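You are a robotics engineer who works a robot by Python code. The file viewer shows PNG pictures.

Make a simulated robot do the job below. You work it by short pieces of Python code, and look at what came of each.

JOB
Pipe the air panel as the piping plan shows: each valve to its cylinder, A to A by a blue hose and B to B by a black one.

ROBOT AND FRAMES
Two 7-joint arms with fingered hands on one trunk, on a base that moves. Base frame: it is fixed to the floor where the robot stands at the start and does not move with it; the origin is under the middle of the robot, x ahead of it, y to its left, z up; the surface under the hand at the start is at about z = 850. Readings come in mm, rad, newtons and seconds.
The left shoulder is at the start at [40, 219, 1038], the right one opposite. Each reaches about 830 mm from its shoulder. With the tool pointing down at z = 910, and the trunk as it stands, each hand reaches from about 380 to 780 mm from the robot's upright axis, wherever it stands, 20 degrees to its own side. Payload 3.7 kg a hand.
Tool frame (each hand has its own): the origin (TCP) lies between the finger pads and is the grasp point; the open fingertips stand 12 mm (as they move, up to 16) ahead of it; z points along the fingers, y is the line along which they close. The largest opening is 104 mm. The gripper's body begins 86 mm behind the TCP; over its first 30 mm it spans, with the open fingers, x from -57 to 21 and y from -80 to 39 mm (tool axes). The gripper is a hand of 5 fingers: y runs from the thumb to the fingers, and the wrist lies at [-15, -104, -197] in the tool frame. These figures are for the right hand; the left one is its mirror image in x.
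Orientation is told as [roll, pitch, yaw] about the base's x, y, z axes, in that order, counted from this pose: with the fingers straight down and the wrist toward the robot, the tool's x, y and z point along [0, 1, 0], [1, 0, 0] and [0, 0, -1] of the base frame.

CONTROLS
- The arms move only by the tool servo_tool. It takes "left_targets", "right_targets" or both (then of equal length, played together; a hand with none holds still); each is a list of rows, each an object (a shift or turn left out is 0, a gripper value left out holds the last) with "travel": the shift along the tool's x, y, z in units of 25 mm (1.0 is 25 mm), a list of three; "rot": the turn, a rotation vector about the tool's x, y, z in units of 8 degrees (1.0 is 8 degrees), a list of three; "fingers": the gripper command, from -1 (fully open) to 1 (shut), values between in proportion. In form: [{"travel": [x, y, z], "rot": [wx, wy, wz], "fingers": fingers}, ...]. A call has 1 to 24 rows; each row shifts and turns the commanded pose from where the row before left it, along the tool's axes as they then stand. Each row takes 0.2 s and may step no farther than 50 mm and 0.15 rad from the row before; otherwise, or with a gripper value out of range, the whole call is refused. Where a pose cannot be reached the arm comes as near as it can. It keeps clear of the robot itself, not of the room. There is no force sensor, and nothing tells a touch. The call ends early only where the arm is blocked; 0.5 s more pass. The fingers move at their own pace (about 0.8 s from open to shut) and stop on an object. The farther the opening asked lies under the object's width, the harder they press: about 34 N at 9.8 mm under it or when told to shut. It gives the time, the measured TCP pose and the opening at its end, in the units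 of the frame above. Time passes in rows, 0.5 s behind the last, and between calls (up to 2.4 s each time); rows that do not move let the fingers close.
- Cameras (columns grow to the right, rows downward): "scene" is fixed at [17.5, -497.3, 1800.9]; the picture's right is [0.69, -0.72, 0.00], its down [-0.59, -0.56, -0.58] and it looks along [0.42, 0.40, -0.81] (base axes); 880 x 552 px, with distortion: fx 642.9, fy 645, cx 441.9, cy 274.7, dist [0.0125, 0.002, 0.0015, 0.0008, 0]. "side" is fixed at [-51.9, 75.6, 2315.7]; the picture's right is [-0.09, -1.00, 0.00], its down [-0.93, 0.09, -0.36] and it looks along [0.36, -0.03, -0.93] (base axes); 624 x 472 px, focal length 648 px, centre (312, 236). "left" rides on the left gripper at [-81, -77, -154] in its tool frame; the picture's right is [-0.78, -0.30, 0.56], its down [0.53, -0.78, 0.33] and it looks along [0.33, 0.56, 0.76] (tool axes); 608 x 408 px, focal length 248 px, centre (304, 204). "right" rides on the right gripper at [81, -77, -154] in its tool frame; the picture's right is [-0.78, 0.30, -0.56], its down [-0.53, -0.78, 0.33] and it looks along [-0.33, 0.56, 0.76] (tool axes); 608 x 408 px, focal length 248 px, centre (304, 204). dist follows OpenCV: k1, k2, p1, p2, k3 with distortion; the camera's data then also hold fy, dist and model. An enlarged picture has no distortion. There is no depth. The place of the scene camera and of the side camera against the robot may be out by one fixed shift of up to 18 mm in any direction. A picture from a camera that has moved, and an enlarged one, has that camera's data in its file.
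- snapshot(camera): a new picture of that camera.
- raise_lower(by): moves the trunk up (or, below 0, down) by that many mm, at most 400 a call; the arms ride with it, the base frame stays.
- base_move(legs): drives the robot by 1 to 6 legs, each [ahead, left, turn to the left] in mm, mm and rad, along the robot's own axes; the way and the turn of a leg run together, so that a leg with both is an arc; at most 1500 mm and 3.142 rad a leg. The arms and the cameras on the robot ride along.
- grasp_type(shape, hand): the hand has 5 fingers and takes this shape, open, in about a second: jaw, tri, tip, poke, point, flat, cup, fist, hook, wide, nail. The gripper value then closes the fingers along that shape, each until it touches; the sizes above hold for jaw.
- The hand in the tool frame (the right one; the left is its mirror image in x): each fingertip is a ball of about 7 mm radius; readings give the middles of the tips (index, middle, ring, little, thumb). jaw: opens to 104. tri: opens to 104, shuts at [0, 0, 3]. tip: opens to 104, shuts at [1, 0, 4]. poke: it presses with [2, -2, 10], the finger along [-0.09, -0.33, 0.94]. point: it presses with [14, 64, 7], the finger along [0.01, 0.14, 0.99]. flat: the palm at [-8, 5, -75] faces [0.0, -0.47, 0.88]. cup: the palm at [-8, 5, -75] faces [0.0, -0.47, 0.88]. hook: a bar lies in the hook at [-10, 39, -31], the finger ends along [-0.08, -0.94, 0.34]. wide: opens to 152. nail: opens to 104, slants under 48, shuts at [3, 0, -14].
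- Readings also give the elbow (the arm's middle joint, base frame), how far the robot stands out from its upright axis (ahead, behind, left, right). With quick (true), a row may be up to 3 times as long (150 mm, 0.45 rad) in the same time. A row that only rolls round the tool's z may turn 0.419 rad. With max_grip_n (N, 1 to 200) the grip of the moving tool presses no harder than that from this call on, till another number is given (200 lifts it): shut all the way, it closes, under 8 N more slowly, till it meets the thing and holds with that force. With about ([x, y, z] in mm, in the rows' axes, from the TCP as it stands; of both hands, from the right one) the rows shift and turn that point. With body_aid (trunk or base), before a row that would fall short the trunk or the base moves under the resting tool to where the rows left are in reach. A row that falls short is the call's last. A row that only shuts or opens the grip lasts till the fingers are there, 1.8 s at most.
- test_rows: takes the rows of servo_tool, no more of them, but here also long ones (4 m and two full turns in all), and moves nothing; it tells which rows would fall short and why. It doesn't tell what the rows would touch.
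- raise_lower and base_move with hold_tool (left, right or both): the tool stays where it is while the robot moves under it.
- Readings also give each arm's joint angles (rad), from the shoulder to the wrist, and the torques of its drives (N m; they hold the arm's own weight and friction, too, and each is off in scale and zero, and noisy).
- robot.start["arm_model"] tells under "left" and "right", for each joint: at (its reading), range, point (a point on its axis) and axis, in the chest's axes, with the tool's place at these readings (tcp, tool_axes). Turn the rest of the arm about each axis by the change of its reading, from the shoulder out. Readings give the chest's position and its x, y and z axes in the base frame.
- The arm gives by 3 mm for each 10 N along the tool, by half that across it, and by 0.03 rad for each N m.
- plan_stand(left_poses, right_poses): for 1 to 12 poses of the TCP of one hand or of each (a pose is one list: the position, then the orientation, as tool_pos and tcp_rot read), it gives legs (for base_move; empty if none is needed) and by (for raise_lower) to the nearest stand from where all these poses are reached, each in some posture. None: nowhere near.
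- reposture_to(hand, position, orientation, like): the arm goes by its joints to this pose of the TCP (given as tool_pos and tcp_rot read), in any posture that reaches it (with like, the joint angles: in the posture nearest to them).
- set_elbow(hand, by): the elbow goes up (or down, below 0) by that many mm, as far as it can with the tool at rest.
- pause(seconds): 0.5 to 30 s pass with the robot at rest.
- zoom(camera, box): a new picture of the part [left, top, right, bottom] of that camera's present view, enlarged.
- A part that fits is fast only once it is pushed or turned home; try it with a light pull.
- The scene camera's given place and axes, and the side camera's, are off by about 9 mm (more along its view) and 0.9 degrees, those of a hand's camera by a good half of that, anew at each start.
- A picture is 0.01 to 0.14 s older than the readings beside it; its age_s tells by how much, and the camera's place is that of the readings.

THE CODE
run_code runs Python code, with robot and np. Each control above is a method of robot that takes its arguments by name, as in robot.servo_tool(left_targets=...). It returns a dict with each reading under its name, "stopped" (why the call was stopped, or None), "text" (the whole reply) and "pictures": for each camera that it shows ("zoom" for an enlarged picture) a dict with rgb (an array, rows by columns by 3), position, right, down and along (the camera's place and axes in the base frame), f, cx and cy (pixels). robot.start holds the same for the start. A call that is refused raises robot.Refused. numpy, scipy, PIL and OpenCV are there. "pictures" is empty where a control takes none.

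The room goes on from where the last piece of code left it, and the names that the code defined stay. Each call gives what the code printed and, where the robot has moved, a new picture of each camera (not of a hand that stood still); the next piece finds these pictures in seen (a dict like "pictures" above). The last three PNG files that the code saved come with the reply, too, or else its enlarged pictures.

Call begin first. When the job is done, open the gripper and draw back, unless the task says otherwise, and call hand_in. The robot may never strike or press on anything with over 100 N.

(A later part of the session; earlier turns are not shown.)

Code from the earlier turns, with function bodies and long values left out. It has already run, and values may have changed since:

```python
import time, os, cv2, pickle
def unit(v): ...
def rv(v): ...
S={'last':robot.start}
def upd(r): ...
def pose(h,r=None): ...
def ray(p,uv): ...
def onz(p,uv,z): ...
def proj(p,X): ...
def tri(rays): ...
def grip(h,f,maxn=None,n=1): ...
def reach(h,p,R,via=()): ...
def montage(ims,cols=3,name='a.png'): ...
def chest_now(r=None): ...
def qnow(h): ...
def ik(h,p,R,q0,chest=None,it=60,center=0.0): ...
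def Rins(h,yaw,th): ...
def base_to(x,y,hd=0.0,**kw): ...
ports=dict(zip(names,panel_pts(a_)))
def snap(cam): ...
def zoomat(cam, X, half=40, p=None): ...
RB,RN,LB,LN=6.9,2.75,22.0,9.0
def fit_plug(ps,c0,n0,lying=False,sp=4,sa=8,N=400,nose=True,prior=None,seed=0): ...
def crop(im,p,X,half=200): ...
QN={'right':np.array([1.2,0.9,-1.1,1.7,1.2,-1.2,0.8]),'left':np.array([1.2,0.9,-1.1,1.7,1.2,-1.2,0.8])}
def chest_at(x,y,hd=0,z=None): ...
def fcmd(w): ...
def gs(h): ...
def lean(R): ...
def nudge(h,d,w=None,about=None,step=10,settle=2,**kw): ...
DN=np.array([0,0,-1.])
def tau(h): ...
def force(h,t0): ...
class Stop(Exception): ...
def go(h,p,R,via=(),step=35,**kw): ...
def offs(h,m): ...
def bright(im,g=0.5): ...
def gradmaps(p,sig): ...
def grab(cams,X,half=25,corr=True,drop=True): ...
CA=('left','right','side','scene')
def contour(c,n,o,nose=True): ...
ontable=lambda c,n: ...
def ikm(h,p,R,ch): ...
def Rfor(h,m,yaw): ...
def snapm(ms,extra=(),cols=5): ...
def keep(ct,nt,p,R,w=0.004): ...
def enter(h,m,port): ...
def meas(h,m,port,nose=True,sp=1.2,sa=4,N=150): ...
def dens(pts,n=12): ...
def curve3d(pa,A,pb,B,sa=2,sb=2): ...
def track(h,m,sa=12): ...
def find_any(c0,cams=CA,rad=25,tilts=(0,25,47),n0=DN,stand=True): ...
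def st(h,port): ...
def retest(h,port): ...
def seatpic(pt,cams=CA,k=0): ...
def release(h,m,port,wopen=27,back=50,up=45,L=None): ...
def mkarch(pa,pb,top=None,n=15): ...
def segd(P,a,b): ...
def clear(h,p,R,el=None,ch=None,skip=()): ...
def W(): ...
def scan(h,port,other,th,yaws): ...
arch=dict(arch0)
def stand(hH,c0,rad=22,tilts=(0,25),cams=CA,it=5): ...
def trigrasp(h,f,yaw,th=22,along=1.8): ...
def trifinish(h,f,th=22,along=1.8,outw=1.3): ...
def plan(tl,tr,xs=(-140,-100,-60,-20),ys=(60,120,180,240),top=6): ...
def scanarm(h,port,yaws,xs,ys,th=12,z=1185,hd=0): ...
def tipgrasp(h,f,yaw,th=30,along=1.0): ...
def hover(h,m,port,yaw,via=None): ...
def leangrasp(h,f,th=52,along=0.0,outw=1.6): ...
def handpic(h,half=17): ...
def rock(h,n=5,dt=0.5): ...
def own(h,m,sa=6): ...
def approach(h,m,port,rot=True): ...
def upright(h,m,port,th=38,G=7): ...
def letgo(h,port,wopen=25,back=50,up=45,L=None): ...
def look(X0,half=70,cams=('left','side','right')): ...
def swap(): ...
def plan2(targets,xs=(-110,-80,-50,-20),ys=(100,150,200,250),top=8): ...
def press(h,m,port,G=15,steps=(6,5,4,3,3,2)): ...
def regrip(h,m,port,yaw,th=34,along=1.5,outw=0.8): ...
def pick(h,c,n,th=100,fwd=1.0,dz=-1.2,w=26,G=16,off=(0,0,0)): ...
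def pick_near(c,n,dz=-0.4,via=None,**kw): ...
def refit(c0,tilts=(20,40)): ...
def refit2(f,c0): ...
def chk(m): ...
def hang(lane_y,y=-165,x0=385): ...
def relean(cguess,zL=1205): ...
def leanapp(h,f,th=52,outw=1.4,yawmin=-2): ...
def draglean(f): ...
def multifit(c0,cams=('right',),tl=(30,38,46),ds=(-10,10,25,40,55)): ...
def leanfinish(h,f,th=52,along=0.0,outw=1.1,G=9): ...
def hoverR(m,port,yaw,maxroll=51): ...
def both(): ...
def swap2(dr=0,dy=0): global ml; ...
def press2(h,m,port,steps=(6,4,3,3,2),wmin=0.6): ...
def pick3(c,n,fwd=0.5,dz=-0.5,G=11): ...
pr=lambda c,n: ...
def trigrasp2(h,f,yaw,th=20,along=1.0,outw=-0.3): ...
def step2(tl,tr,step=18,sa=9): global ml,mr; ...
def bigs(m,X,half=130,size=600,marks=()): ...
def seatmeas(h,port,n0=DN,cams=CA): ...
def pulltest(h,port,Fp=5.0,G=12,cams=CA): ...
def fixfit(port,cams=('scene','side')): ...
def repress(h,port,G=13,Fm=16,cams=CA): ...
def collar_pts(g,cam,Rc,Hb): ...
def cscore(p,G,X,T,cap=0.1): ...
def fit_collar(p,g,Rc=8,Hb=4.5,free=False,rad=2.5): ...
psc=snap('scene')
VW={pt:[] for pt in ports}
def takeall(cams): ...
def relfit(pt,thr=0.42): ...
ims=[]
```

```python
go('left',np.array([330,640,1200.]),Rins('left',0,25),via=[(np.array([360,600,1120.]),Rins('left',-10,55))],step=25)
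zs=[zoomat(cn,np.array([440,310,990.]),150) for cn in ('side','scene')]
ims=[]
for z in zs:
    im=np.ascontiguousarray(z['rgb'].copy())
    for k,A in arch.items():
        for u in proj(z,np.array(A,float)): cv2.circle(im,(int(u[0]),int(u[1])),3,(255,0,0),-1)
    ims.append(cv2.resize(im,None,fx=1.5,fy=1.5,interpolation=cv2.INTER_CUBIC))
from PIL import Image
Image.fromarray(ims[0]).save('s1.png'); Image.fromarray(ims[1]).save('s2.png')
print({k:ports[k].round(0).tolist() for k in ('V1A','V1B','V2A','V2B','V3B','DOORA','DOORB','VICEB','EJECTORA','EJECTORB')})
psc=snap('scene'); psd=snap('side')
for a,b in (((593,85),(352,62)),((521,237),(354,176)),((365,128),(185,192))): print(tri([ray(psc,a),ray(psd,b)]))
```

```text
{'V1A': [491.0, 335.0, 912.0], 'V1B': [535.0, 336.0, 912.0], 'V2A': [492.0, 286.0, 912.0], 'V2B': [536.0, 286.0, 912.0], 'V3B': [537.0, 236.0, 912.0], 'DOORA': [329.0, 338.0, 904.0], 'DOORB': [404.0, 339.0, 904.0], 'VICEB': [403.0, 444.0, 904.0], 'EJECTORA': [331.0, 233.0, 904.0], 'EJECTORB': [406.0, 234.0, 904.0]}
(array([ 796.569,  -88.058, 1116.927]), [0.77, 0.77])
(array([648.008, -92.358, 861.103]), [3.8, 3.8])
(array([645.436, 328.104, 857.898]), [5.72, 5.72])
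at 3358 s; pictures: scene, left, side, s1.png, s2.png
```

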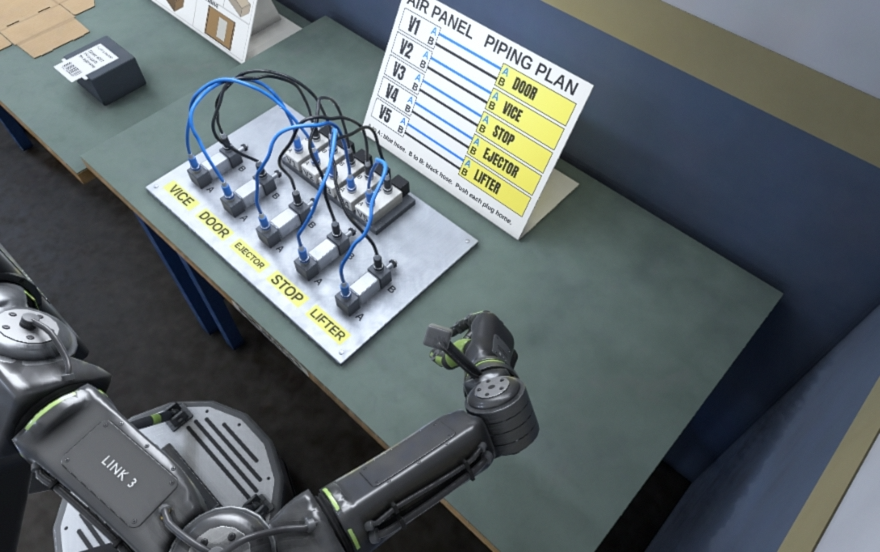

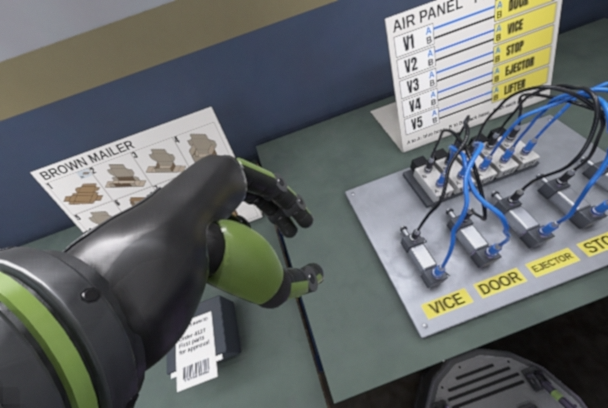

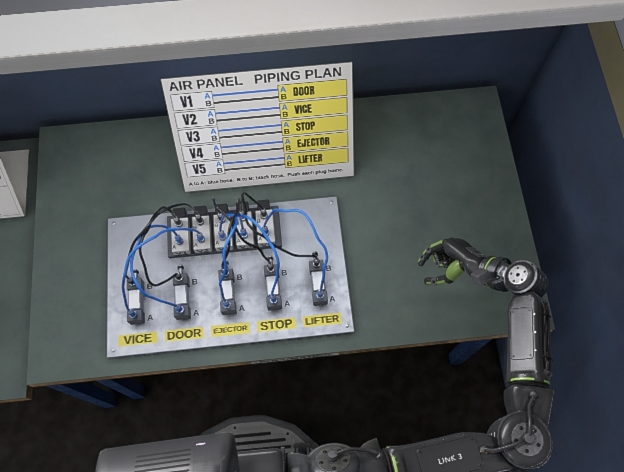

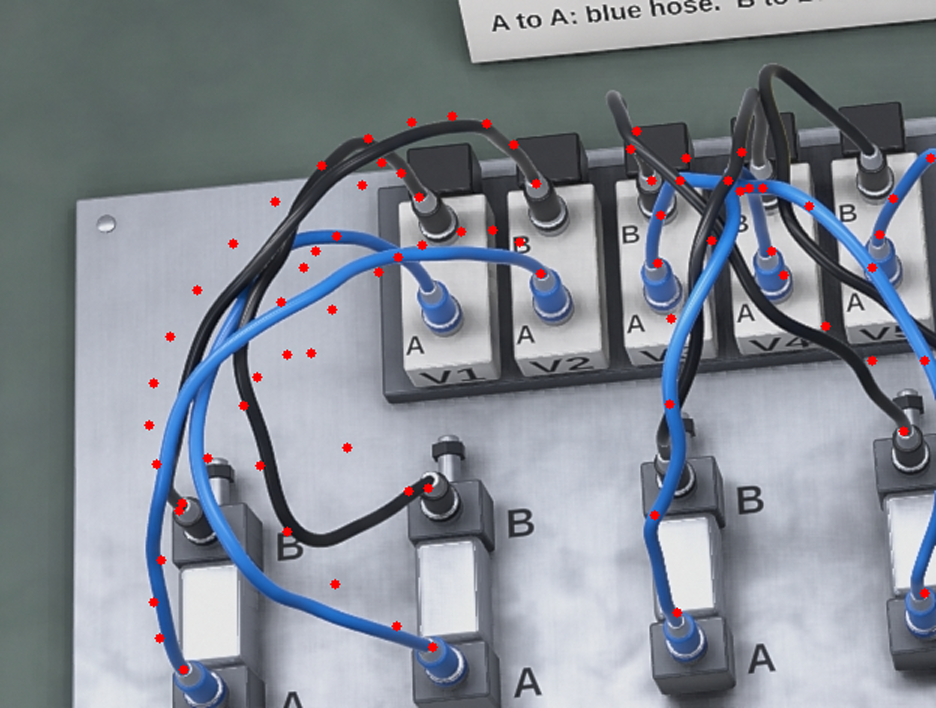

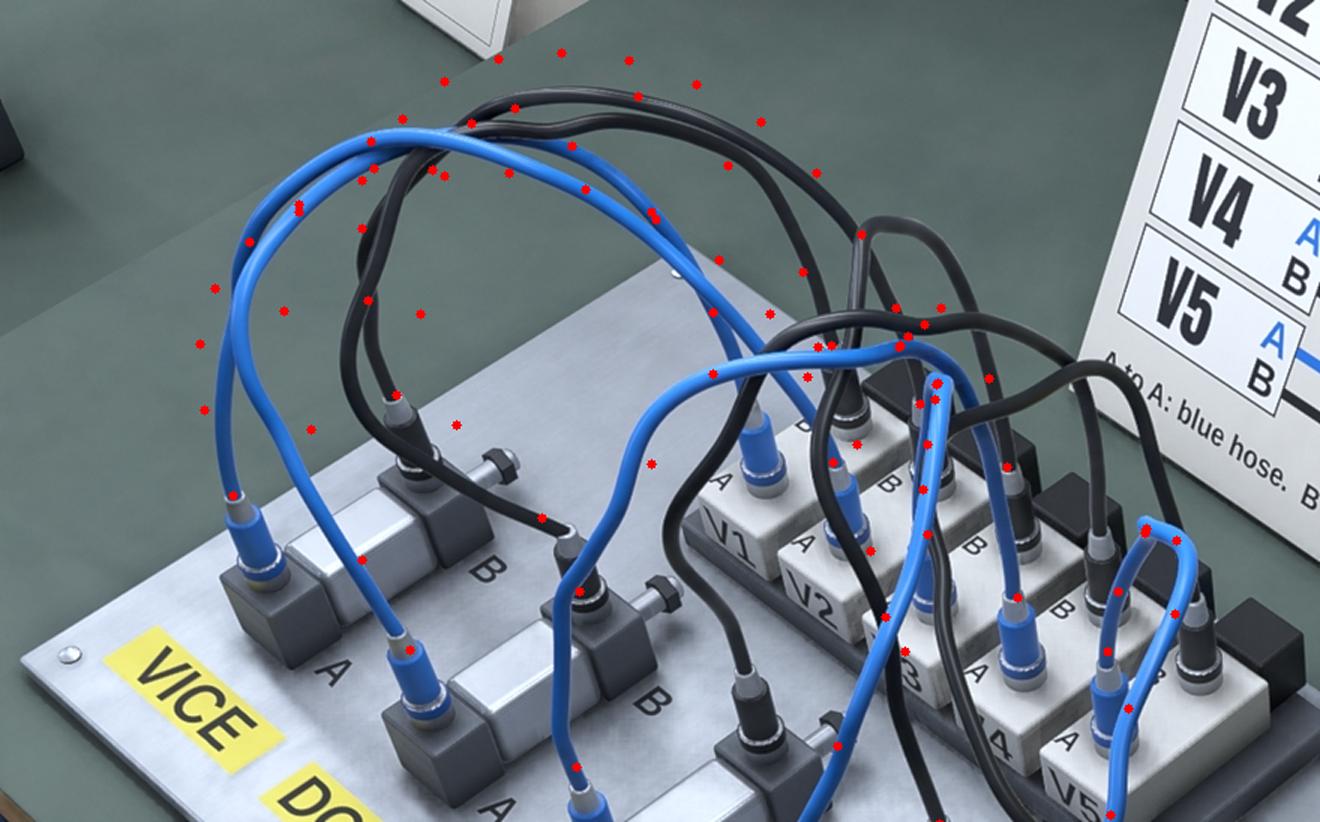

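```python
T={'V1A':([(428,282),(410,258),(370,240),(330,237),(295,243),(260,280),(225,330),(200,390),(195,450),(215,520),(260,585),(320,610),(390,635),(428,648)],[(748,390),(725,330),(690,265),(640,195),(570,145),(480,135),(400,152),(330,185),(270,245),(240,310),(255,390),(300,470),(350,555),(398,632)]),
'V2A':([(540,270),(510,258),(440,254),(380,262),(320,295),(250,335),(200,380),(170,440),(153,530),(160,610),(182,668)],[(832,445),(790,380),(720,295),(640,220),(560,175),(470,143),(400,135),(330,160),(260,220),(232,310),(222,410),(232,495)]),
'V1B':([(420,195),(400,165),(365,142),(330,165),(295,215),(260,290),(242,350),(255,420),(275,500),(315,540),(370,520),(428,482)],[(835,345),(810,260),(770,185),(700,140),(620,120),(540,128),(470,130),(410,175),(378,260),(350,340),(370,420),(450,478),(565,530)]),
'V2B':([(535,185),(515,150),(480,126),(420,132),(350,165),(295,215),(245,280),(205,330),(185,390),(170,480),(180,508)],[(915,395),(895,300),(860,240),(800,180),(720,130),(640,98),(560,92),(490,110),(420,170),(370,230),(368,310),(395,395)]),
'V4A':([(770,250),(755,200),(735,185),(730,240),(690,310),(672,380),(675,470),(655,520),(660,580),(675,615)],[(1018,600),(1005,500),(980,400),(930,352),(850,355),(750,365),(670,400),(625,480),(590,560),(562,620),(560,720),(578,780)]),
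'V4B':([(760,165),(757,120),(750,92),(730,180),(705,270),(690,370),(665,430),(665,455)],[(1100,535),(1092,430),(1075,365),(1000,325),(900,320),(800,335),(755,380),(720,450),(675,510),(690,580),(730,625),(745,675)]),
'V3B':([(650,170),(630,130),(614,94),(640,150),(700,205),(750,290),(830,335),(880,390),(905,430)],[(1008,465),(990,370),(960,270),(910,222),(870,230),(855,320),(825,420),(830,500),(880,600),(900,720),(935,820)])}
for k,(A,B) in T.items():
    C=curve3d(zs[0],A,zs[1],B,1.5,1.5); arch[k]=C; print(k,C.round(0).astype(int).tolist())
def hard(h,p,R,own,wopen=24):
    # clearance to rigid things: other plugs, sign
    sx=1 if h=='right' else -1; V=lambda x,y,z: p+R@np.array([sx*x,y,z],float); o=wopen/2+7
    parts={'thumb':(V(0,-o,3),V(4,-42,-55),9),'thumbbase':(V(4,-42,-55),V(2,-35,-85),17),'index':(V(0,o,3),V(8,45,-40),9),'index2':(V(8,45,-40),V(3,25,-80),10),'curl':(V(-9,30,-30),V(-46,28,-42),10),'knuck':(V(-42,25,-80),V(3,25,-80),20),'palm':(V(-32,-15,-115),V(-2,-15,-115),26),'wrist':(V(-15,-55,-133),V(-15,-104,-197),42),'cam':(V(81,-77,-154),V(81,-77,-154),24)}
    out=[]
    for nm,(a_,b_,r) in parts.items():
        for k,g_ in ports.items():
            if k!=own: out.append((round(float(segd(g_+np.array([[0,0,z] for z in (-5,5,15,25)],float),a_,b_).min()-r-7.5)),nm,k))
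        for X in (a_,(a_+b_)/2,b_):
            u=np.clip(((X[0]-646)*0.506+(X[2]-860)*0.862),0,298); Q=np.array([646+0.506*u,np.clip(X[1],-90,332),860+0.862*u]); dd=np.linalg.norm(X-Q)*(1 if (X[0]-646)*0.862-(X[2]-860)*0.506<0 or X[1]>332 else -1)
            out.append((round(float(dd-r)),nm,'sign'))
    out.sort(); return out[:2]
def search(h,port,yaws,rolls,base):
    res=[]
    for yaw in yaws:
        for roll in rolls:
            R=Rins(h,yaw,roll); p=ports[port]+[0,0,12.5]-R@np.array([0,-0.3,3.4]); q,e,mm_,el=ik(h,p,R,QN[h],chest_at(*base,0,1185),it=50,center=0.4)
            cl=clear(h,p,R,el=el)[0]; cl=[c for c in cl if not (c[1] in('middle',))]
            res.append((cl[0][0],yaw,roll,round(float(mm_),2) if e<2 else -1,cl[:2],hard(h,p,R,port)))
    res.sort(key=lambda r:-r[0]); print(h,port,base)
    for r in [r for r in res if r[3]>0][:6]: print('  ',r)
search('right','DOORA',(-60,-45,-30,-15,0,15),(15,25,35),(-110,480))
search('right','DOORB',(-60,-45,-30,-15,0,15,30),(10,20,30),(-90,480))
for pt in ('V1A','V1B','V2B'): search('left',pt,(-105,-90,-75,-60,-45,-30,-15),(15,25,35,45),(-40,330))
```

```text
V1A [[491, 334, 951], [488, 335, 985], [477, 342, 1035], [476, 356, 1044], [472, 369, 1050], [451, 379, 1066], [428, 392, 1070], [405, 403, 1068], [381, 405, 1064], [354, 399, 1057], [333, 388, 1031], [328, 368, 1009], [329, 350, 960], [328, 339, 938]]
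V2A [[425, 259, 1115], [434, 273, 1103], [451, 306, 1074], [456, 332, 1061], [437, 352, 1080], [419, 379, 1085], [405, 400, 1078], [386, 415, 1066], [359, 430, 1033], [340, 439, 986], [328, 442, 941]]
V1B [[536, 338, 941], [534, 339, 981], [528, 346, 1020], [506, 355, 1049], [477, 365, 1067], [442, 377, 1077], [419, 385, 1072], [395, 384, 1053], [370, 383, 1027], [361, 373, 998], [378, 357, 966], [400, 337, 942]]
V2B [[533, 285, 951], [535, 289, 983], [531, 297, 1021], [519, 318, 1047], [495, 342, 1073], [470, 361, 1085], [445, 382, 1080], [434, 403, 1058], [416, 416, 1039], [403, 441, 968], [402, 445, 936]]
V4A [[494, 183, 947], [495, 184, 1000], [500, 192, 1008], [440, 188, 1092], [412, 205, 1093], [387, 214, 1081], [360, 218, 1050], [350, 230, 1020], [336, 234, 983], [331, 232, 945]]
V4B [[537, 186, 943], [537, 183, 990], [533, 182, 1030], [467, 186, 1091], [428, 198, 1095], [399, 209, 1059], [390, 225, 1014], [405, 235, 938]]
V3B [[535, 234, 952], [536, 237, 992], [530, 237, 1043], [483, 222, 1091], [458, 199, 1089], [428, 183, 1067], [411, 153, 1055], [406, 137, 995], [406, 129, 943]]
right DOORA (-110, 480)
   (13, -60, 35, 0.2, [(13, 'thumb', 'V1A'), (16, 'index', 'V1A')], [(45, 'curl', 'EJECTORA'), (46, 'index2', 'EJECTORA')])
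   (13, -45, 35, 0.15, [(13, 'thumb', 'V1A'), (16, 'index', 'V1A')], [(30, 'curl', 'EJECTORA'), (32, 'knuck', 'EJECTORA')])
   (12, -60, 25, 0.16, [(12, 'thumb', 'V1A'), (17, 'index', 'V1A')], [(46, 'curl', 'EJECTORA'), (51, 'index', 'DOORB')])
   (12, -45, 15, 0.03, [(12, 'thumb', 'V1A'), (17, 'thumbbase', 'V1A')], [(36, 'curl', 'EJECTORA'), (43, 'index', 'DOORB')])
   (12, -45, 25, 0.11, [(12, 'thumb', 'V1A'), (17, 'index', 'V1A')], [(32, 'curl', 'EJECTORA'), (40, 'knuck', 'EJECTORA')])
   (12, -30, 15, 0.25, [(12, 'thumb', 'V1A'), (18, 'index', 'V1A')], [(29, 'curl', 'EJECTORA'), (36, 'index', 'DOORB')])
right DOORB (-90, 480)
   (10, 15, 10, 0.56, [(10, 'thumb', 'V1B'), (18, 'thumbbase', 'V1B')], [(33, 'curl', 'V2A'), (34, 'index2', 'V1A')])
   (8, -30, 30, 0.36, [(8, 'thumb', 'V1B'), (9, 'knuck', 'V4B')], [(20, 'curl', 'EJECTORB'), (22, 'knuck', 'EJECTORB')])
   (8, 0, 10, 0.5, [(8, 'thumb', 'V1B'), (10, 'thumbbase', 'V1B')], [(31, 'index2', 'V1A'), (31, 'thumb', 'DOORA')])
   (7, -15, 20, 0.44, [(7, 'thumb', 'V1B'), (10, 'thumbbase', 'V1B')], [(27, 'curl', 'EJECTORB'), (29, 'thumbbase', 'DOORA')])
   (7, 0, 20, 0.5, [(7, 'wrist', 'V4A'), (10, 'thumb', 'V1B')], [(30, 'index2', 'V1A'), (31, 'index', 'V1A')])
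   (5, 30, 10, 0.65, [(5, 'wrist', 'V4A'), (10, 'thumb', 'V1B')], [(28, 'curl', 'V2A'), (30, 'curl', 'V1A')])
left V1A (-40, 330)
   (1, -45, 45, 0.71, [(1, 'knuck', 'V1B'), (2, 'ring', 'V1B')], [(-14, 'curl', 'V1B'), (3, 'index', 'V1B')])
   (-2, -75, 35, 0.36, [(-2, 'knuck', 'V1B'), (4, 'index', 'V2B')], [(2, 'curl', 'V1B'), (11, 'index', 'V2A')])
   (-2, -30, 35, 0.88, [(-2, 'cam', 'V2B'), (-2, 'knuck', 'V1B')], [(-5, 'curl', 'V1B'), (0, 'index', 'V1B')])
   (-3, -60, 45, 0.48, [(-3, 'knuck', 'V1B'), (6, 'ring', 'V1B')], [(-9, 'curl', 'V1B'), (12, 'index', 'V1B')])
   (-4, -30, 45, 0.84, [(-4, 'index', 'V1B'), (9, 'ring', 'V1B')], [(-6, 'curl', 'V1B'), (-4, 'index', 'V1B')])
   (-8, -75, 25, 0.52, [(-8, 'palm', 'V1B'), (-2, 'knuck', 'V1B')], [(4, 'curl', 'V1B'), (9, 'index', 'V2A')])
left V1B (-40, 330)
   (12, -30, 45, 0.72, [(12, 'thumb', 'V1B'), (13, 'index', 'V1B')], [(13, 'thumb', 'V1A'), (27, 'index', 'V2B')])
   (12, -15, 45, 0.84, [(12, 'thumb', 'V1B'), (13, 'index', 'V1B')], [(10, 'thumb', 'V1A'), (32, 'index', 'V2B')])
   (11, -45, 35, 0.64, [(11, 'thumb', 'V1B'), (14, 'index', 'V1B')], [(18, 'thumb', 'V1A'), (22, 'index', 'V2B')])
   (11, -45, 45, 0.56, [(11, 'thumb', 'V1B'), (14, 'index', 'V1B')], [(18, 'thumb', 'V1A'), (22, 'index', 'V2B')])
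   (11, -30, 35, 0.77, [(11, 'cam', 'V2B'), (11, 'thumb', 'V1B')], [(13, 'thumb', 'V1A'), (27, 'index', 'V2B')])
   (10, -60, 25, 0.55, [(10, 'thumb', 'V1B'), (16, 'index', 'V1B')], [(16, 'index', 'V2B'), (22, 'thumb', 'V1A')])
left V2B (-40, 330)
   (-6, -60, 15, 0.52, [(-6, 'thumbbase', 'V1B'), (-5, 'wrist', 'V1B')], [(11, 'thumb', 'V1B'), (13, 'index', 'V3B')])
   (-9, -30, 45, 0.63, [(-9, 'thumbbase', 'V1B'), (1, 'cam', 'V2B')], [(9, 'thumb', 'V1B'), (11, 'thumbbase', 'V1B')])
   (-10, -75, 15, 0.36, [(-10, 'cam', 'V2B'), (-10, 'thumbbase', 'V1B')], [(7, 'index', 'V3B'), (8, 'thumb', 'V1B')])
   (-12, -45, 25, 0.58, [(-12, 'thumbbase', 'V1B'), (-5, 'wrist', 'V1B')], [(12, 'thumb', 'V1B'), (17, 'thumb', 'V2A')])
   (-13, -15, 35, 0.74, [(-13, 'palm', 'V1B'), (-7, 'stalk', 'V2B')], [(10, 'thumb', 'V2A'), (16, 'thumbbase', 'V1A')])
   (-14, -60, 25, 0.43, [(-14, 'thumbbase', 'V1B'), (-6, 'thumb', 'V1B')], [(8, 'thumb', 'V1B'), (16, 'index', 'V3B')])
at 3358 s; pictures: none, as the robot has not moved
```

```python
def Rp(h,yaw,roll,pitch): return Rins(h,yaw,roll)@rv(np.array([np.radians(pitch),0,0]))
def search2(h,port,yaws,rolls,pitches,bases,top=6):
    res=[]
    for yaw in yaws:
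        for roll in rolls:
            for pit in pitches:
                R=Rp(h,yaw,roll,pit); p=ports[port]+[0,0,12.5]-R@np.array([0,-0.3,3.4]); hd=hard(h,p,R,port)
                if hd[0][0]<4: continue
                wr=p+R@np.array([-15*(1 if h=='right' else -1),-104,-197.])
                cl=[c for c in clear(h,p,R,el=wr+[-200,0,60])[0] if c[1] not in('middle',)]
                res.append((cl[0][0],yaw,roll,pit,cl[:2],hd,p,R))
    res.sort(key=lambda r:-r[0]); print(h,port); k=0
    for r in res[:25]:
        best=(-1,None)
        for b in bases:
            q,e,mm_,el=ik(h,r[6],r[7],QN[h],chest_at(*b,0,1185),it=50,center=0.4)
            if e<2 and mm_>best[0]: best=(round(float(mm_),2),b)
        if best[0]>0.15: print('  ',r[:6],best); k+=1
        if k>=top: break
for pt in ('V1A','V2B'):
    search2('left',pt,range(-110,41,15),(10,20,30,40,50,60),(-12,0,12),((-40,330),(-40,250),(-80,330)))
    search2('right',pt,range(-100,101,15),(10,20,30,40,50),(-12,0,12),((-40,450),(-40,350),(-80,450)))
```

```text
left V1A
   (0, 40, 20, -12, [(0, 'knuck', 'V1A'), (8, 'cam', 'V2A')], [(17, 'index', 'V1B'), (24, 'thumb', 'V2A')]) (0.29, (-40, 250))
   (-2, 40, 30, -12, [(-2, 'wrist', 'V1B'), (4, 'cam', 'V2A')], [(17, 'index', 'V1B'), (23, 'thumb', 'V2A')]) (0.42, (-40, 250))
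   (-3, -80, 30, 0, [(-3, 'palm', 'V1B'), (1, 'knuck', 'V1B')], [(6, 'curl', 'V1B'), (8, 'index', 'V2A')]) (0.37, (-40, 330))
   (-5, -95, 20, -12, [(-5, 'knuck', 'V1B'), (-3, 'palm', 'V1B')], [(10, 'index', 'V2A'), (14, 'curl', 'V1B')]) (0.39, (-40, 330))
   (-8, -95, 10, -12, [(-8, 'palm', 'V1B'), (-4, 'knuck', 'V1B')], [(10, 'index', 'V2A'), (19, 'curl', 'V1B')]) (0.54, (-40, 330))
   (-8, 25, 10, -12, [(-8, 'knuck', 'V1A'), (-1, 'palm', 'V2A')], [(9, 'index', 'V1B'), (27, 'curl', 'V1B')]) (0.29, (-80, 330))
right V1A
   (-3, 5, 10, -12, [(-3, 'index', 'V1B'), (-1, 'cam', 'V1A')], [(5, 'index', 'V1B'), (17, 'curl', 'V1B')]) (0.69, (-80, 450))
   (-5, -10, 20, -12, [(-5, 'cam', 'V2A'), (-1, 'cam', 'V1B')], [(4, 'curl', 'V2A'), (7, 'index', 'V1B')]) (0.64, (-80, 450))
   (-8, -25, 10, -12, [(-8, 'stalk', 'V1A'), (-6, 'stalk', 'V1B')], [(10, 'curl', 'V2A'), (10, 'index', 'V1B')]) (0.36, (-80, 450))
   (-9, 5, 20, -12, [(-9, 'fore', 'V4A'), (-6, 'wrist', 'V4A')], [(4, 'index', 'V1B'), (11, 'curl', 'V2B')]) (0.7, (-80, 450))
   (-9, 80, 30, 12, [(-9, 'fore', 'V2A'), (-3, 'thumbbase', 'V2B')], [(11, 'curl', 'V1B'), (12, 'thumb', 'V2A')]) (0.17, (-40, 450))
   (-10, 95, 20, 0, [(-10, 'palm', 'V2B'), (-8, 'fore', 'V2A')], [(9, 'thumb', 'V2A'), (18, 'curl', 'V1B')]) (0.33, (-40, 350))
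left V2B
   (2, -65, 20, 12, [(2, 'thumbbase', 'V1B'), (8, 'thumb', 'V1B')], [(7, 'index', 'V3B'), (13, 'thumb', 'V1B')]) (0.43, (-40, 250))
   (2, -20, 60, 0, [(2, 'thumbbase', 'V1B'), (7, 'thumbbase', 'V1A')], [(7, 'thumb', 'V1B'), (7, 'thumbbase', 'V1A')]) (0.75, (-40, 250))
   (2, -5, 60, 12, [(2, 'thumbbase', 'V1B'), (4, 'thumbbase', 'V1A')], [(8, 'thumbbase', 'V1A'), (9, 'thumbbase', 'V1B')]) (0.79, (-40, 250))
   (0, -50, 20, 12, [(0, 'thumbbase', 'V1B'), (7, 'thumb', 'V1B')], [(15, 'thumb', 'V1B'), (16, 'index', 'V3B')]) (0.6, (-40, 250))
   (0, -35, 50, -12, [(0, 'cam', 'V1B'), (2, 'thumbbase', 'V1B')], [(7, 'thumb', 'V1B'), (7, 'thumbbase', 'V1A')]) (0.76, (-40, 250))
   (-3, -20, 50, 0, [(-3, 'cam', 'V2B'), (-1, 'cam', 'V1B')], [(10, 'thumbbase', 'V1A'), (11, 'thumb', 'V2A')]) (0.82, (-40, 250))
right V2B
   (-4, 65, 20, 12, [(-4, 'thumbbase', 'V3B'), (3, 'thumb', 'V3B')], [(8, 'index', 'V1B'), (13, 'thumb', 'V3B')]) (0.45, (-40, 350))
   (-5, 50, 20, 12, [(-5, 'thumbbase', 'V3B'), (-3, 'wrist', 'V3B')], [(16, 'thumb', 'V3B'), (17, 'index', 'V1B')]) (0.59, (-40, 350))
   (-6, 65, 10, 12, [(-6, 'wrist', 'V3B'), (0, 'thumbbase', 'V3B')], [(5, 'index', 'V1B'), (13, 'index2', 'V1B')]) (0.58, (-40, 350))
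   (-9, 80, 20, 0, [(-9, 'thumbbase', 'V3B'), (-6, 'cam', 'V3B')], [(7, 'index', 'V1B'), (7, 'thumb', 'V3B')]) (0.36, (-40, 350))
   (-9, 95, 10, 0, [(-9, 'cam', 'V3B'), (-7, 'thumbbase', 'V3B')], [(4, 'index', 'V1B'), (9, 'thumb', 'V3B')]) (0.37, (-40, 350))
   (-10, 50, 30, 12, [(-10, 'thumbbase', 'V3B'), (-3, 'thumb', 'V3B')], [(12, 'thumb', 'V3B'), (19, 'index', 'V1B')]) (0.48, (-40, 350))
at 3358 s; pictures: none, as the robot has not moved
```

```python
upd(robot.grasp_type(shape='tip',hand='left')); grip('left',fcmd(22),maxn=10); gs('left')
base_to(-42,290); print(pose('left')[0],pose('right')[0])
def tgfor(h,R,along=2.2,outw=0.7):
    nt=R.T@DN; out=unit(np.cross([0,1,0],nt))*(1 if h=='right' else -1); return np.array([0.5*(1 if h=='right' else -1),-0.8,3.4])+along*nt+outw*out
port='V1B'; R=Rp('left',-40,38,0); c0=ports[port]+[0,0,LB/2]; tg=tgfor('left',R); pp=c0-R@tg; L=lean(R); print(L,pp)
for d,z in ((70,200),(60,120),(45,60),(30,25),(15,6),(0,0)):
    P_=pp+L*d+[0,0,z]; print(d,z,[c for c in clear('left',P_,R)[0] if c[1]!='middle'][:2],hard('left',P_,R,port))
print(reach('left',pp,R,via=[(np.array([500,560,1180.]),Rins('left',-20,30)),(pp+L*70+[0,0,200],R),(pp+L*45+[0,0,60],R)]))
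```

```text
w 23.1 tips [0.3, 17.1, 2.9] [0.4, -18.0, 1.3] pos [328.6, 640.4, 1196.9]
base [-45.2, 289.4, 0.004]
[ 389.3  675.  1196.8] [ 400.1 -164.1 1012.2]
[ 0.643  0.766 -0.   ] [538.028 338.093 927.784]
70 200 [(95, 'thumb', 'V2B'), (96, 'thumb', 'V1B')] [(156, 'curl', 'sign'), (160, 'curl', 'sign')]
60 120 [(50, 'thumb', 'V1B'), (57, 'index', 'V1B')] [(123, 'curl', 'sign'), (125, 'curl', 'sign')]
45 60 [(34, 'index', 'V1B'), (34, 'thumb', 'V1B')] [(74, 'thumb', 'V1A'), (81, 'index', 'V2B')]
30 25 [(20, 'index', 'V1B'), (21, 'thumb', 'V1B')] [(47, 'thumb', 'V1A'), (55, 'index', 'V2B')]
15 6 [(12, 'index', 'V1B'), (12, 'thumb', 'V1B')] [(31, 'thumb', 'V1A'), (39, 'index', 'V2B')]
0 0 [(11, 'thumb', 'V1B'), (14, 'index', 'V1B')] [(17, 'thumb', 'V1A'), (25, 'index', 'V2B')]
(True, 'every row is in reach\nleft fingertips at the last pose, as now bent (base frame): [[550.0, 324.0, 925.0], [558.0, 367.0, 960.0], [567.0, 383.0, 956.0], [574.0, 394.0, 955.0], [522.0, 348.0, 926.0]]')
at 3362 s; pictures: scene, right, left, side
```

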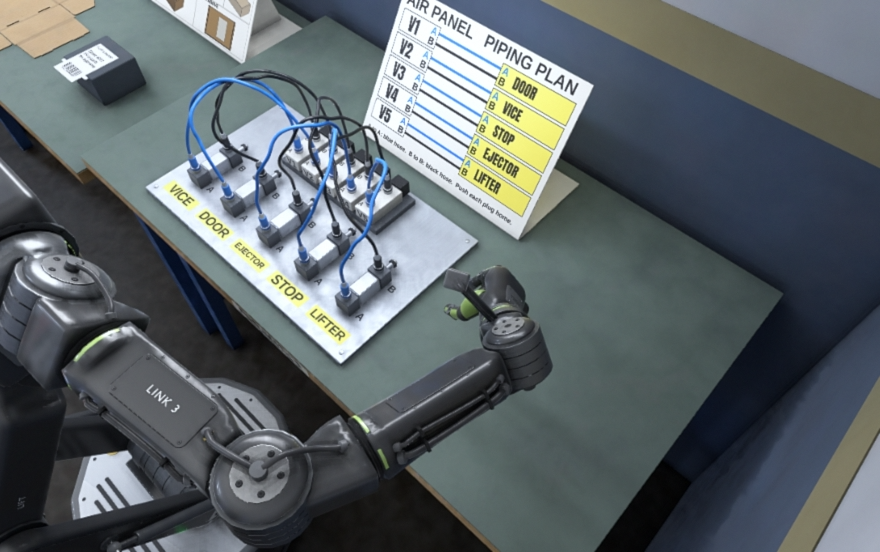

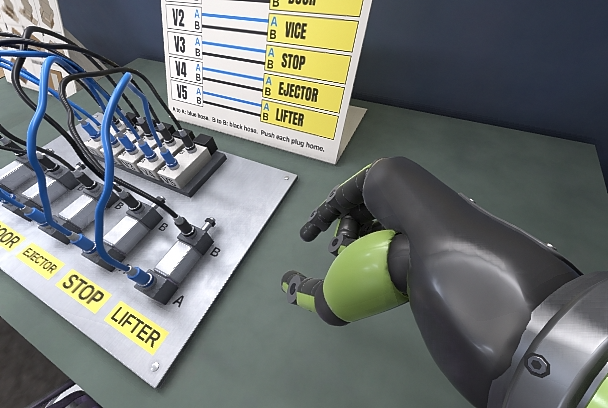

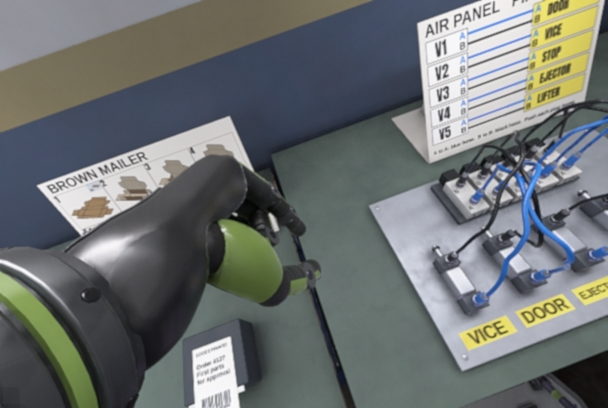

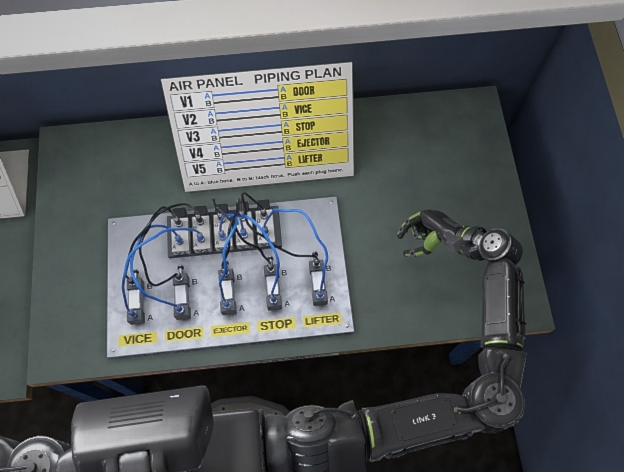

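```python
go('left',pp+L*45+[0,0,60],R,via=[(np.array([500,540,1180.]),Rins('left',-20,30)),(pp+L*60+[0,0,170],R)],step=22); print(S['last']['left_elbow'])
go('left',pp+L*15+[0,0,6],R,via=[(pp+L*30+[0,0,25],R)],step=8)
CM=('left','scene','side')
m=seatmeas('left',port,cams=CM); off=m['R']@m['ct']-(c0-pose('left')[0]); print('offset',off)
def centre(h,port,tg,cams,tol=1.1):
    for k in range(4):
        m=seatmeas(h,port,cams=cams); d=m['ct']-tg
        if np.linalg.norm(d)<tol or k==3: break
        nudge(h,m['R']@d*(1 if k==0 else 0.7),step=5,settle=3)
    return m
m=centre('left',port,tg,CM); print(tg); bigs(m,c0,half=140,size=500)
```

```text
[284.5, 615.8, 1108.7]
V1B d [-0.1  0.7  0.5] n [-0.028 -0.047] tilt 3.2 ct [-7.  -2.9 17.8] [0.42, 0.24, 0.46] hz 21.1
offset [-0.868  1.399  0.042]
V1B d [-0.1  0.7  0.5] n [-0.028 -0.047] tilt 3.2 ct [-7.  -2.9 17.8] [0.42, 0.24, 0.46] hz 21.1
V1B d [-0.4  0.6  0.5] n [-0.013 -0.048] tilt 2.8 ct [ 0.6 -1.5  6. ] [0.38, 0.23, 0.46] hz 16.5
[ 0.303 -0.8    5.565]
at 3372 s; pictures: scene, left, side, a.png
```

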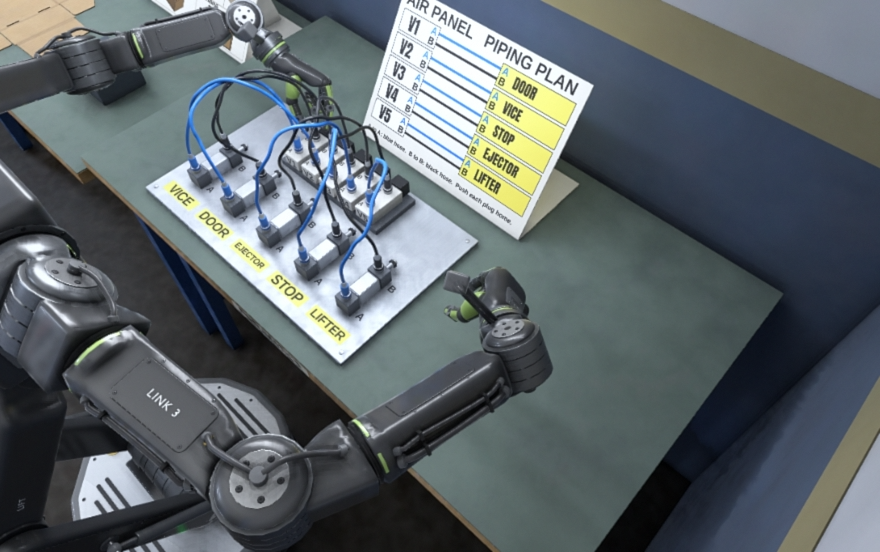

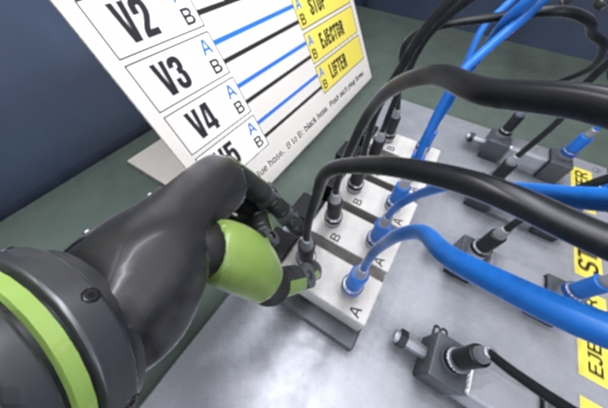

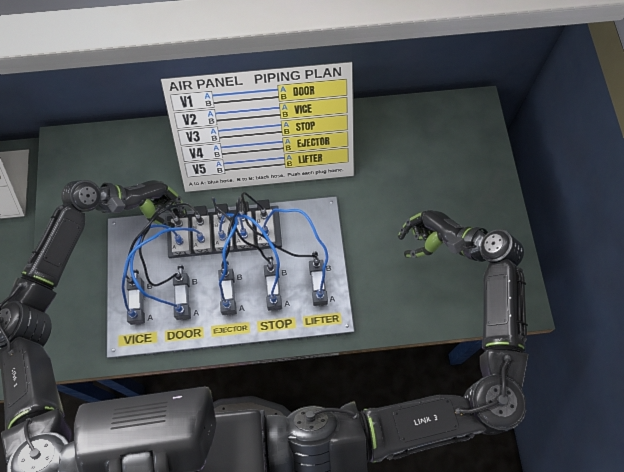

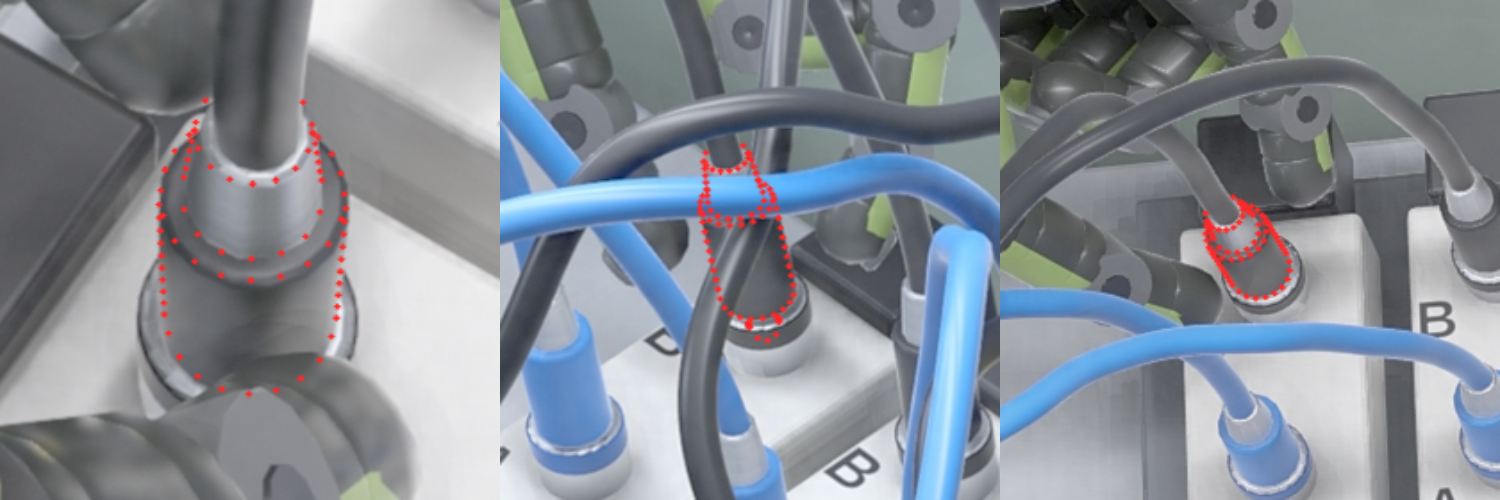

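```python
def repress2(h,port,G=17,Fm=16,cams=CA,steps=(4,4,4,3,3,3)):
    grip(h,1,maxn=5); grip(h,1,maxn=9); m=seatmeas(h,port,cams=cams); al,ou=offs(h,m)
    if abs(ou)>2.8: grip(h,fcmd(22),maxn=10); raise Stop('off-centre')
    grip(h,1,maxn=G); t0=tau(h); S['t0'+h]=t0
    for d in steps:
        nudge(h,np.r_[np.clip(m['n'][:2]*16,-1.5,1.5),-d],step=3,settle=2); w=S['last'][h+'_grip_width']
        if w<1.5: nudge(h,np.array([0,0,d+3.]),step=4); grip(h,fcmd(22),maxn=10); raise Stop('slid off')
        m=seatmeas(h,port,m['n'],cams=cams); F=force(h,t0); print('   F',F.round(1)); al,ou=offs(h,m)
        if F[2]<-Fm or al<-5.5: break
    return m
def relnow(pt,cams):
    VW[pt]=[]
    for cn in cams:
        try: VW[pt].append(grab((cn,),ports[pt]+[0,0,10],18,corr=False)[0])
        except Exception as e: pass
    return relfit(pt)
m=repress2('left',port,cams=CM)
letgo('left',port,wopen=23,back=30,up=25); r=relnow(port,CA); fixfit(port)
```

```text
V1B d [-0.3  0.3  0.7] n [-0.007 -0.047] tilt 2.7 ct [ 0.3 -1.4  6.2] [0.38, 0.18, 0.36] hz 16.8
   plug vs pinch: along 2.0 outward 0.6 gap 21.8 w 7.3
V1B d [-0.5 -0.2  0.7] n [ 0.029 -0.029] tilt 2.3 ct [-0.  -0.7  6. ] [0.37, 0.17, 0.36] hz 16.4
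   F [ 0.3 -1.9 -4.5]
   plug vs pinch: along 2.5 outward 0.5 gap 23.5 w 6.5
V1B d [-1.1 -0.8  1.3] n [ 0.022 -0.001] tilt 1.3 ct [-0.7 -1.2  5.4] [0.37, 0.16, 0.37] hz 16.1
   F [ 0.4 -1.9 -6.9]
   plug vs pinch: along 2.1 outward -0.1 gap 22.7 w 6.9
V1B d [-0.3 -0.2  0.4] n [-0.005 -0.013] tilt 0.8 ct [-1.5 -1.9  4.7] [0.36, 0.17, 0.38] hz 14.2
   F [  0.8  -3.1 -12.4]
   plug vs pinch: along 1.0 outward 0.1 gap 22.7 w 7.2
V1B d [-0.6 -0.4  0.5] n [ 0.003 -0.015] tilt 0.9 ct [-1.2 -2.7  4.8] [0.34, 0.17, 0.36] hz 14.6
   F [  1.3  -3.  -14.6]
   plug vs pinch: along 1.4 outward -0.1 gap 21.8 w 7.3
V1B d [-1.4 -0.8  1.5] n [0.038 0.   ] tilt 2.2 ct [-2.2 -2.   3.5] [0.32, 0.13, 0.33] hz 13.9
   F [  1.8  -4.  -16.8]
   plug vs pinch: along -0.3 outward -0.2 gap 20.6 w 7.4
rest [ 0.5 -0.7 -6.8]
V1B       dz 0.31 tilt 0.1 s 0.38 ['left 0.59', 'right 0.38', 'side 0.56', 'scene 0.53']
V1B fixed cams [-0.17 -0.   -0.59] n [-0.011 -0.003] tilt 0.7 0.36 ['scene', 'side']
at 3382 s; pictures: scene, left, side, 7329_zoom.png, 7330_zoom.png, 7331_zoom.png
```

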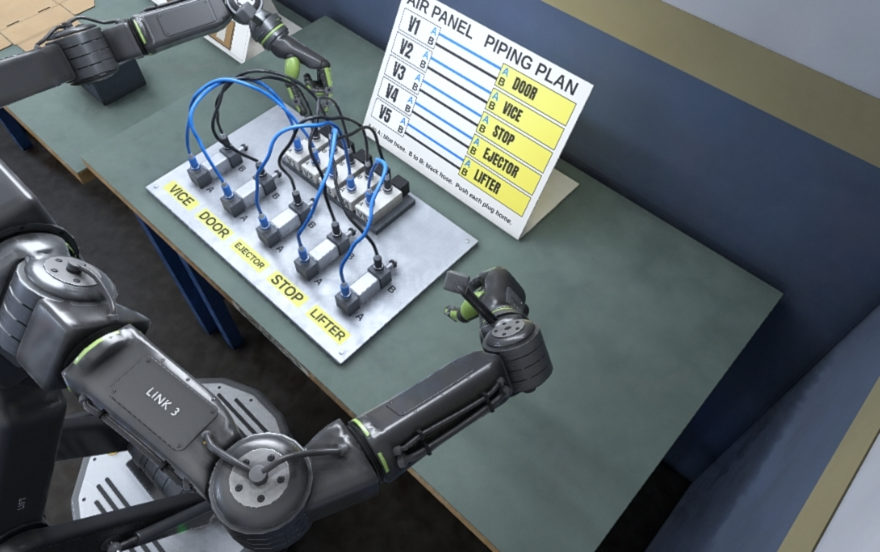

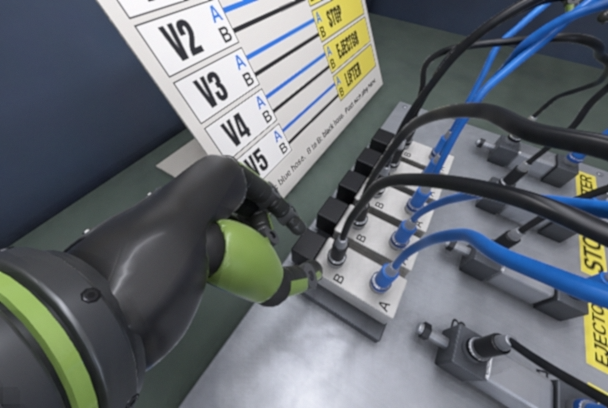

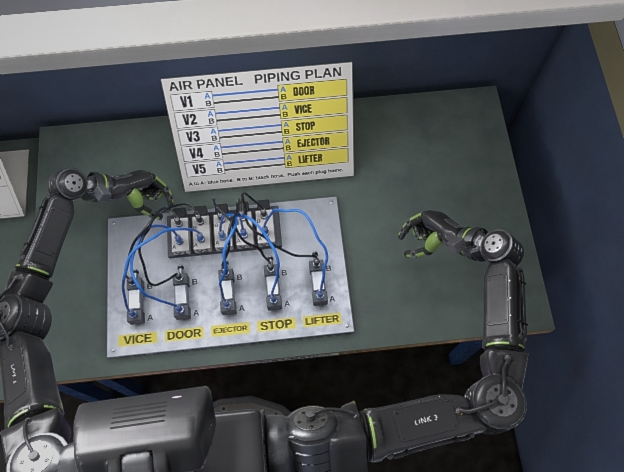

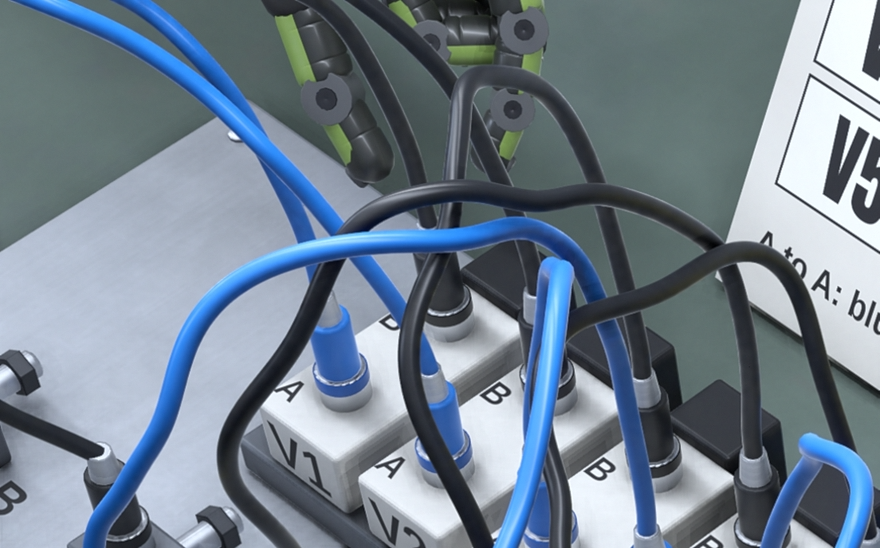

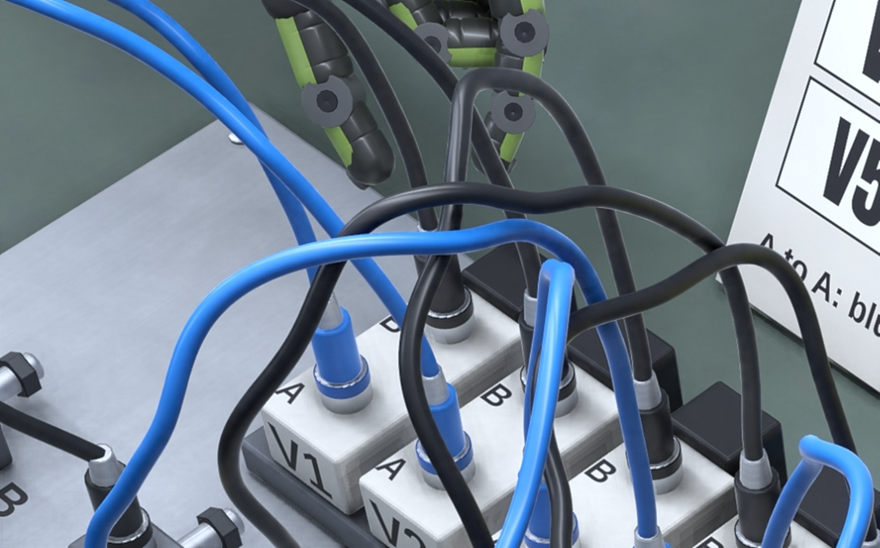

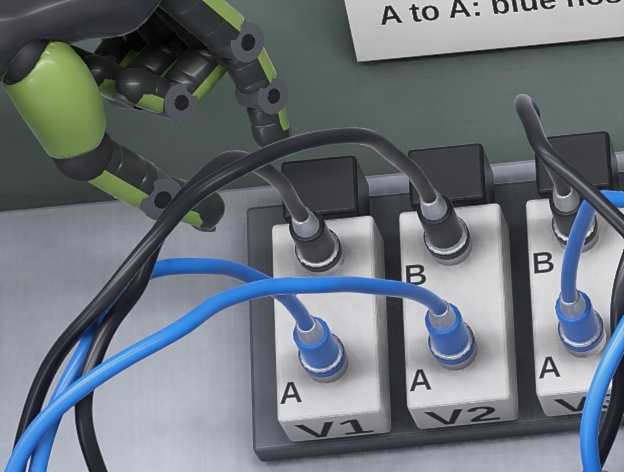

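```python
port='V2B'; c0=ports[port]+[0,0,LB/2]
for yaw,roll,pit in ((-50,20,10),(-58,20,10),(-55,15,6),(-60,24,12)):
    R=Rp('left',yaw,roll,pit); tg=tgfor('left',R); pp=c0-R@tg; print(yaw,roll,pit,reach('left',pp,R)[0],ik('left',pp,R,qnow('left'),chest_now(),it=50,center=0.1)[2])
    for d in ((60,20,130),(50,12,60),(35,7,25),(18,4,10),(0,0,0)):
        P_=pp+d; print('   ',d,[c for c in clear('left',P_,R)[0] if c[1]!='middle'][:2],hard('left',P_,R,port,22))
```

```text
-50 20 10 True 0.5245601842771284
    (60, 20, 130) [(54, 'thumb', 'V2B'), (61, 'thumb', 'V1B')] [(84, 'curl', 'sign'), (85, 'knuck', 'sign')]
    (50, 12, 60) [(35, 'thumb', 'V2B'), (36, 'thumb', 'V1B')] [(54, 'thumb', 'V1B'), (58, 'curl', 'sign')]
    (35, 7, 25) [(20, 'thumbbase', 'V1B'), (23, 'thumb', 'V1B')] [(26, 'thumb', 'V1B'), (47, 'index', 'V3B')]
    (18, 4, 10) [(4, 'thumbbase', 'V1B'), (10, 'thumb', 'V1B')] [(15, 'thumb', 'V1B'), (33, 'index', 'V3B')]
    (0, 0, 0) [(-2, 'thumbbase', 'V1B'), (5, 'thumb', 'V1B')] [(15, 'thumb', 'V1B'), (18, 'index', 'V3B')]
-58 20 10 True 0.4394664828606015
    (60, 20, 130) [(57, 'thumb', 'V2B'), (62, 'thumb', 'V1B')] [(84, 'curl', 'sign'), (84, 'knuck', 'sign')]
    (50, 12, 60) [(37, 'thumb', 'V2B'), (38, 'thumb', 'V1B')] [(55, 'thumb', 'V1B'), (57, 'curl', 'sign')]
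    (35, 7, 25) [(24, 'thumbbase', 'V1B'), (25, 'thumb', 'V2B')] [(26, 'thumb', 'V1B'), (45, 'index', 'V3B')]
    (18, 4, 10) [(7, 'thumbbase', 'V1B'), (13, 'thumb', 'V1B')] [(15, 'thumb', 'V1B'), (29, 'index', 'V3B')]
    (0, 0, 0) [(-2, 'thumbbase', 'V1B'), (5, 'thumb', 'V1B')] [(13, 'index', 'V3B'), (13, 'thumb', 'V1B')]
-55 15 6 True 0.5776289247407633
    (60, 20, 130) [(55, 'thumb', 'V2B'), (61, 'thumb', 'V1B')] [(90, 'curl', 'sign'), (94, 'knuck', 'sign')]
    (50, 12, 60) [(36, 'thumb', 'V2B'), (37, 'thumb', 'V1B')] [(53, 'thumb', 'V1B'), (63, 'curl', 'sign')]
    (35, 7, 25) [(16, 'thumbbase', 'V1B'), (21, 'thumb', 'V1B')] [(26, 'thumb', 'V1B'), (47, 'index', 'V3B')]
    (18, 4, 10) [(0, 'thumbbase', 'V1B'), (7, 'thumb', 'V1B')] [(14, 'thumb', 'V1B'), (31, 'index', 'V3B')]
    (0, 0, 0) [(-1, 'thumbbase', 'V1B'), (1, 'wrist', 'V1B')] [(14, 'thumb', 'V1B'), (15, 'index', 'V3B')]
-60 24 12 True 0.07854461207599844
    (60, 20, 130) [(58, 'thumb', 'V2B'), (63, 'thumb', 'V1B')] [(77, 'knuck', 'sign'), (80, 'curl', 'sign')]
    (50, 12, 60) [(39, 'thumb', 'V1B'), (39, 'thumb', 'V2B')] [(51, 'knuck', 'sign'), (53, 'curl', 'sign')]
    (35, 7, 25) [(27, 'thumb', 'V1B'), (27, 'thumb', 'V2B')] [(27, 'thumb', 'V1B'), (44, 'index', 'V3B')]
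    (18, 4, 10) [(12, 'thumbbase', 'V1B'), (16, 'thumb', 'V1B')] [(16, 'thumb', 'V1B'), (28, 'index', 'V3B')]
    (0, 0, 0) [(0, 'thumbbase', 'V1B'), (7, 'thumb', 'V1B')] [(12, 'index', 'V3B'), (13, 'thumb', 'V1B')]
at 3382 s; pictures: scene, side
```

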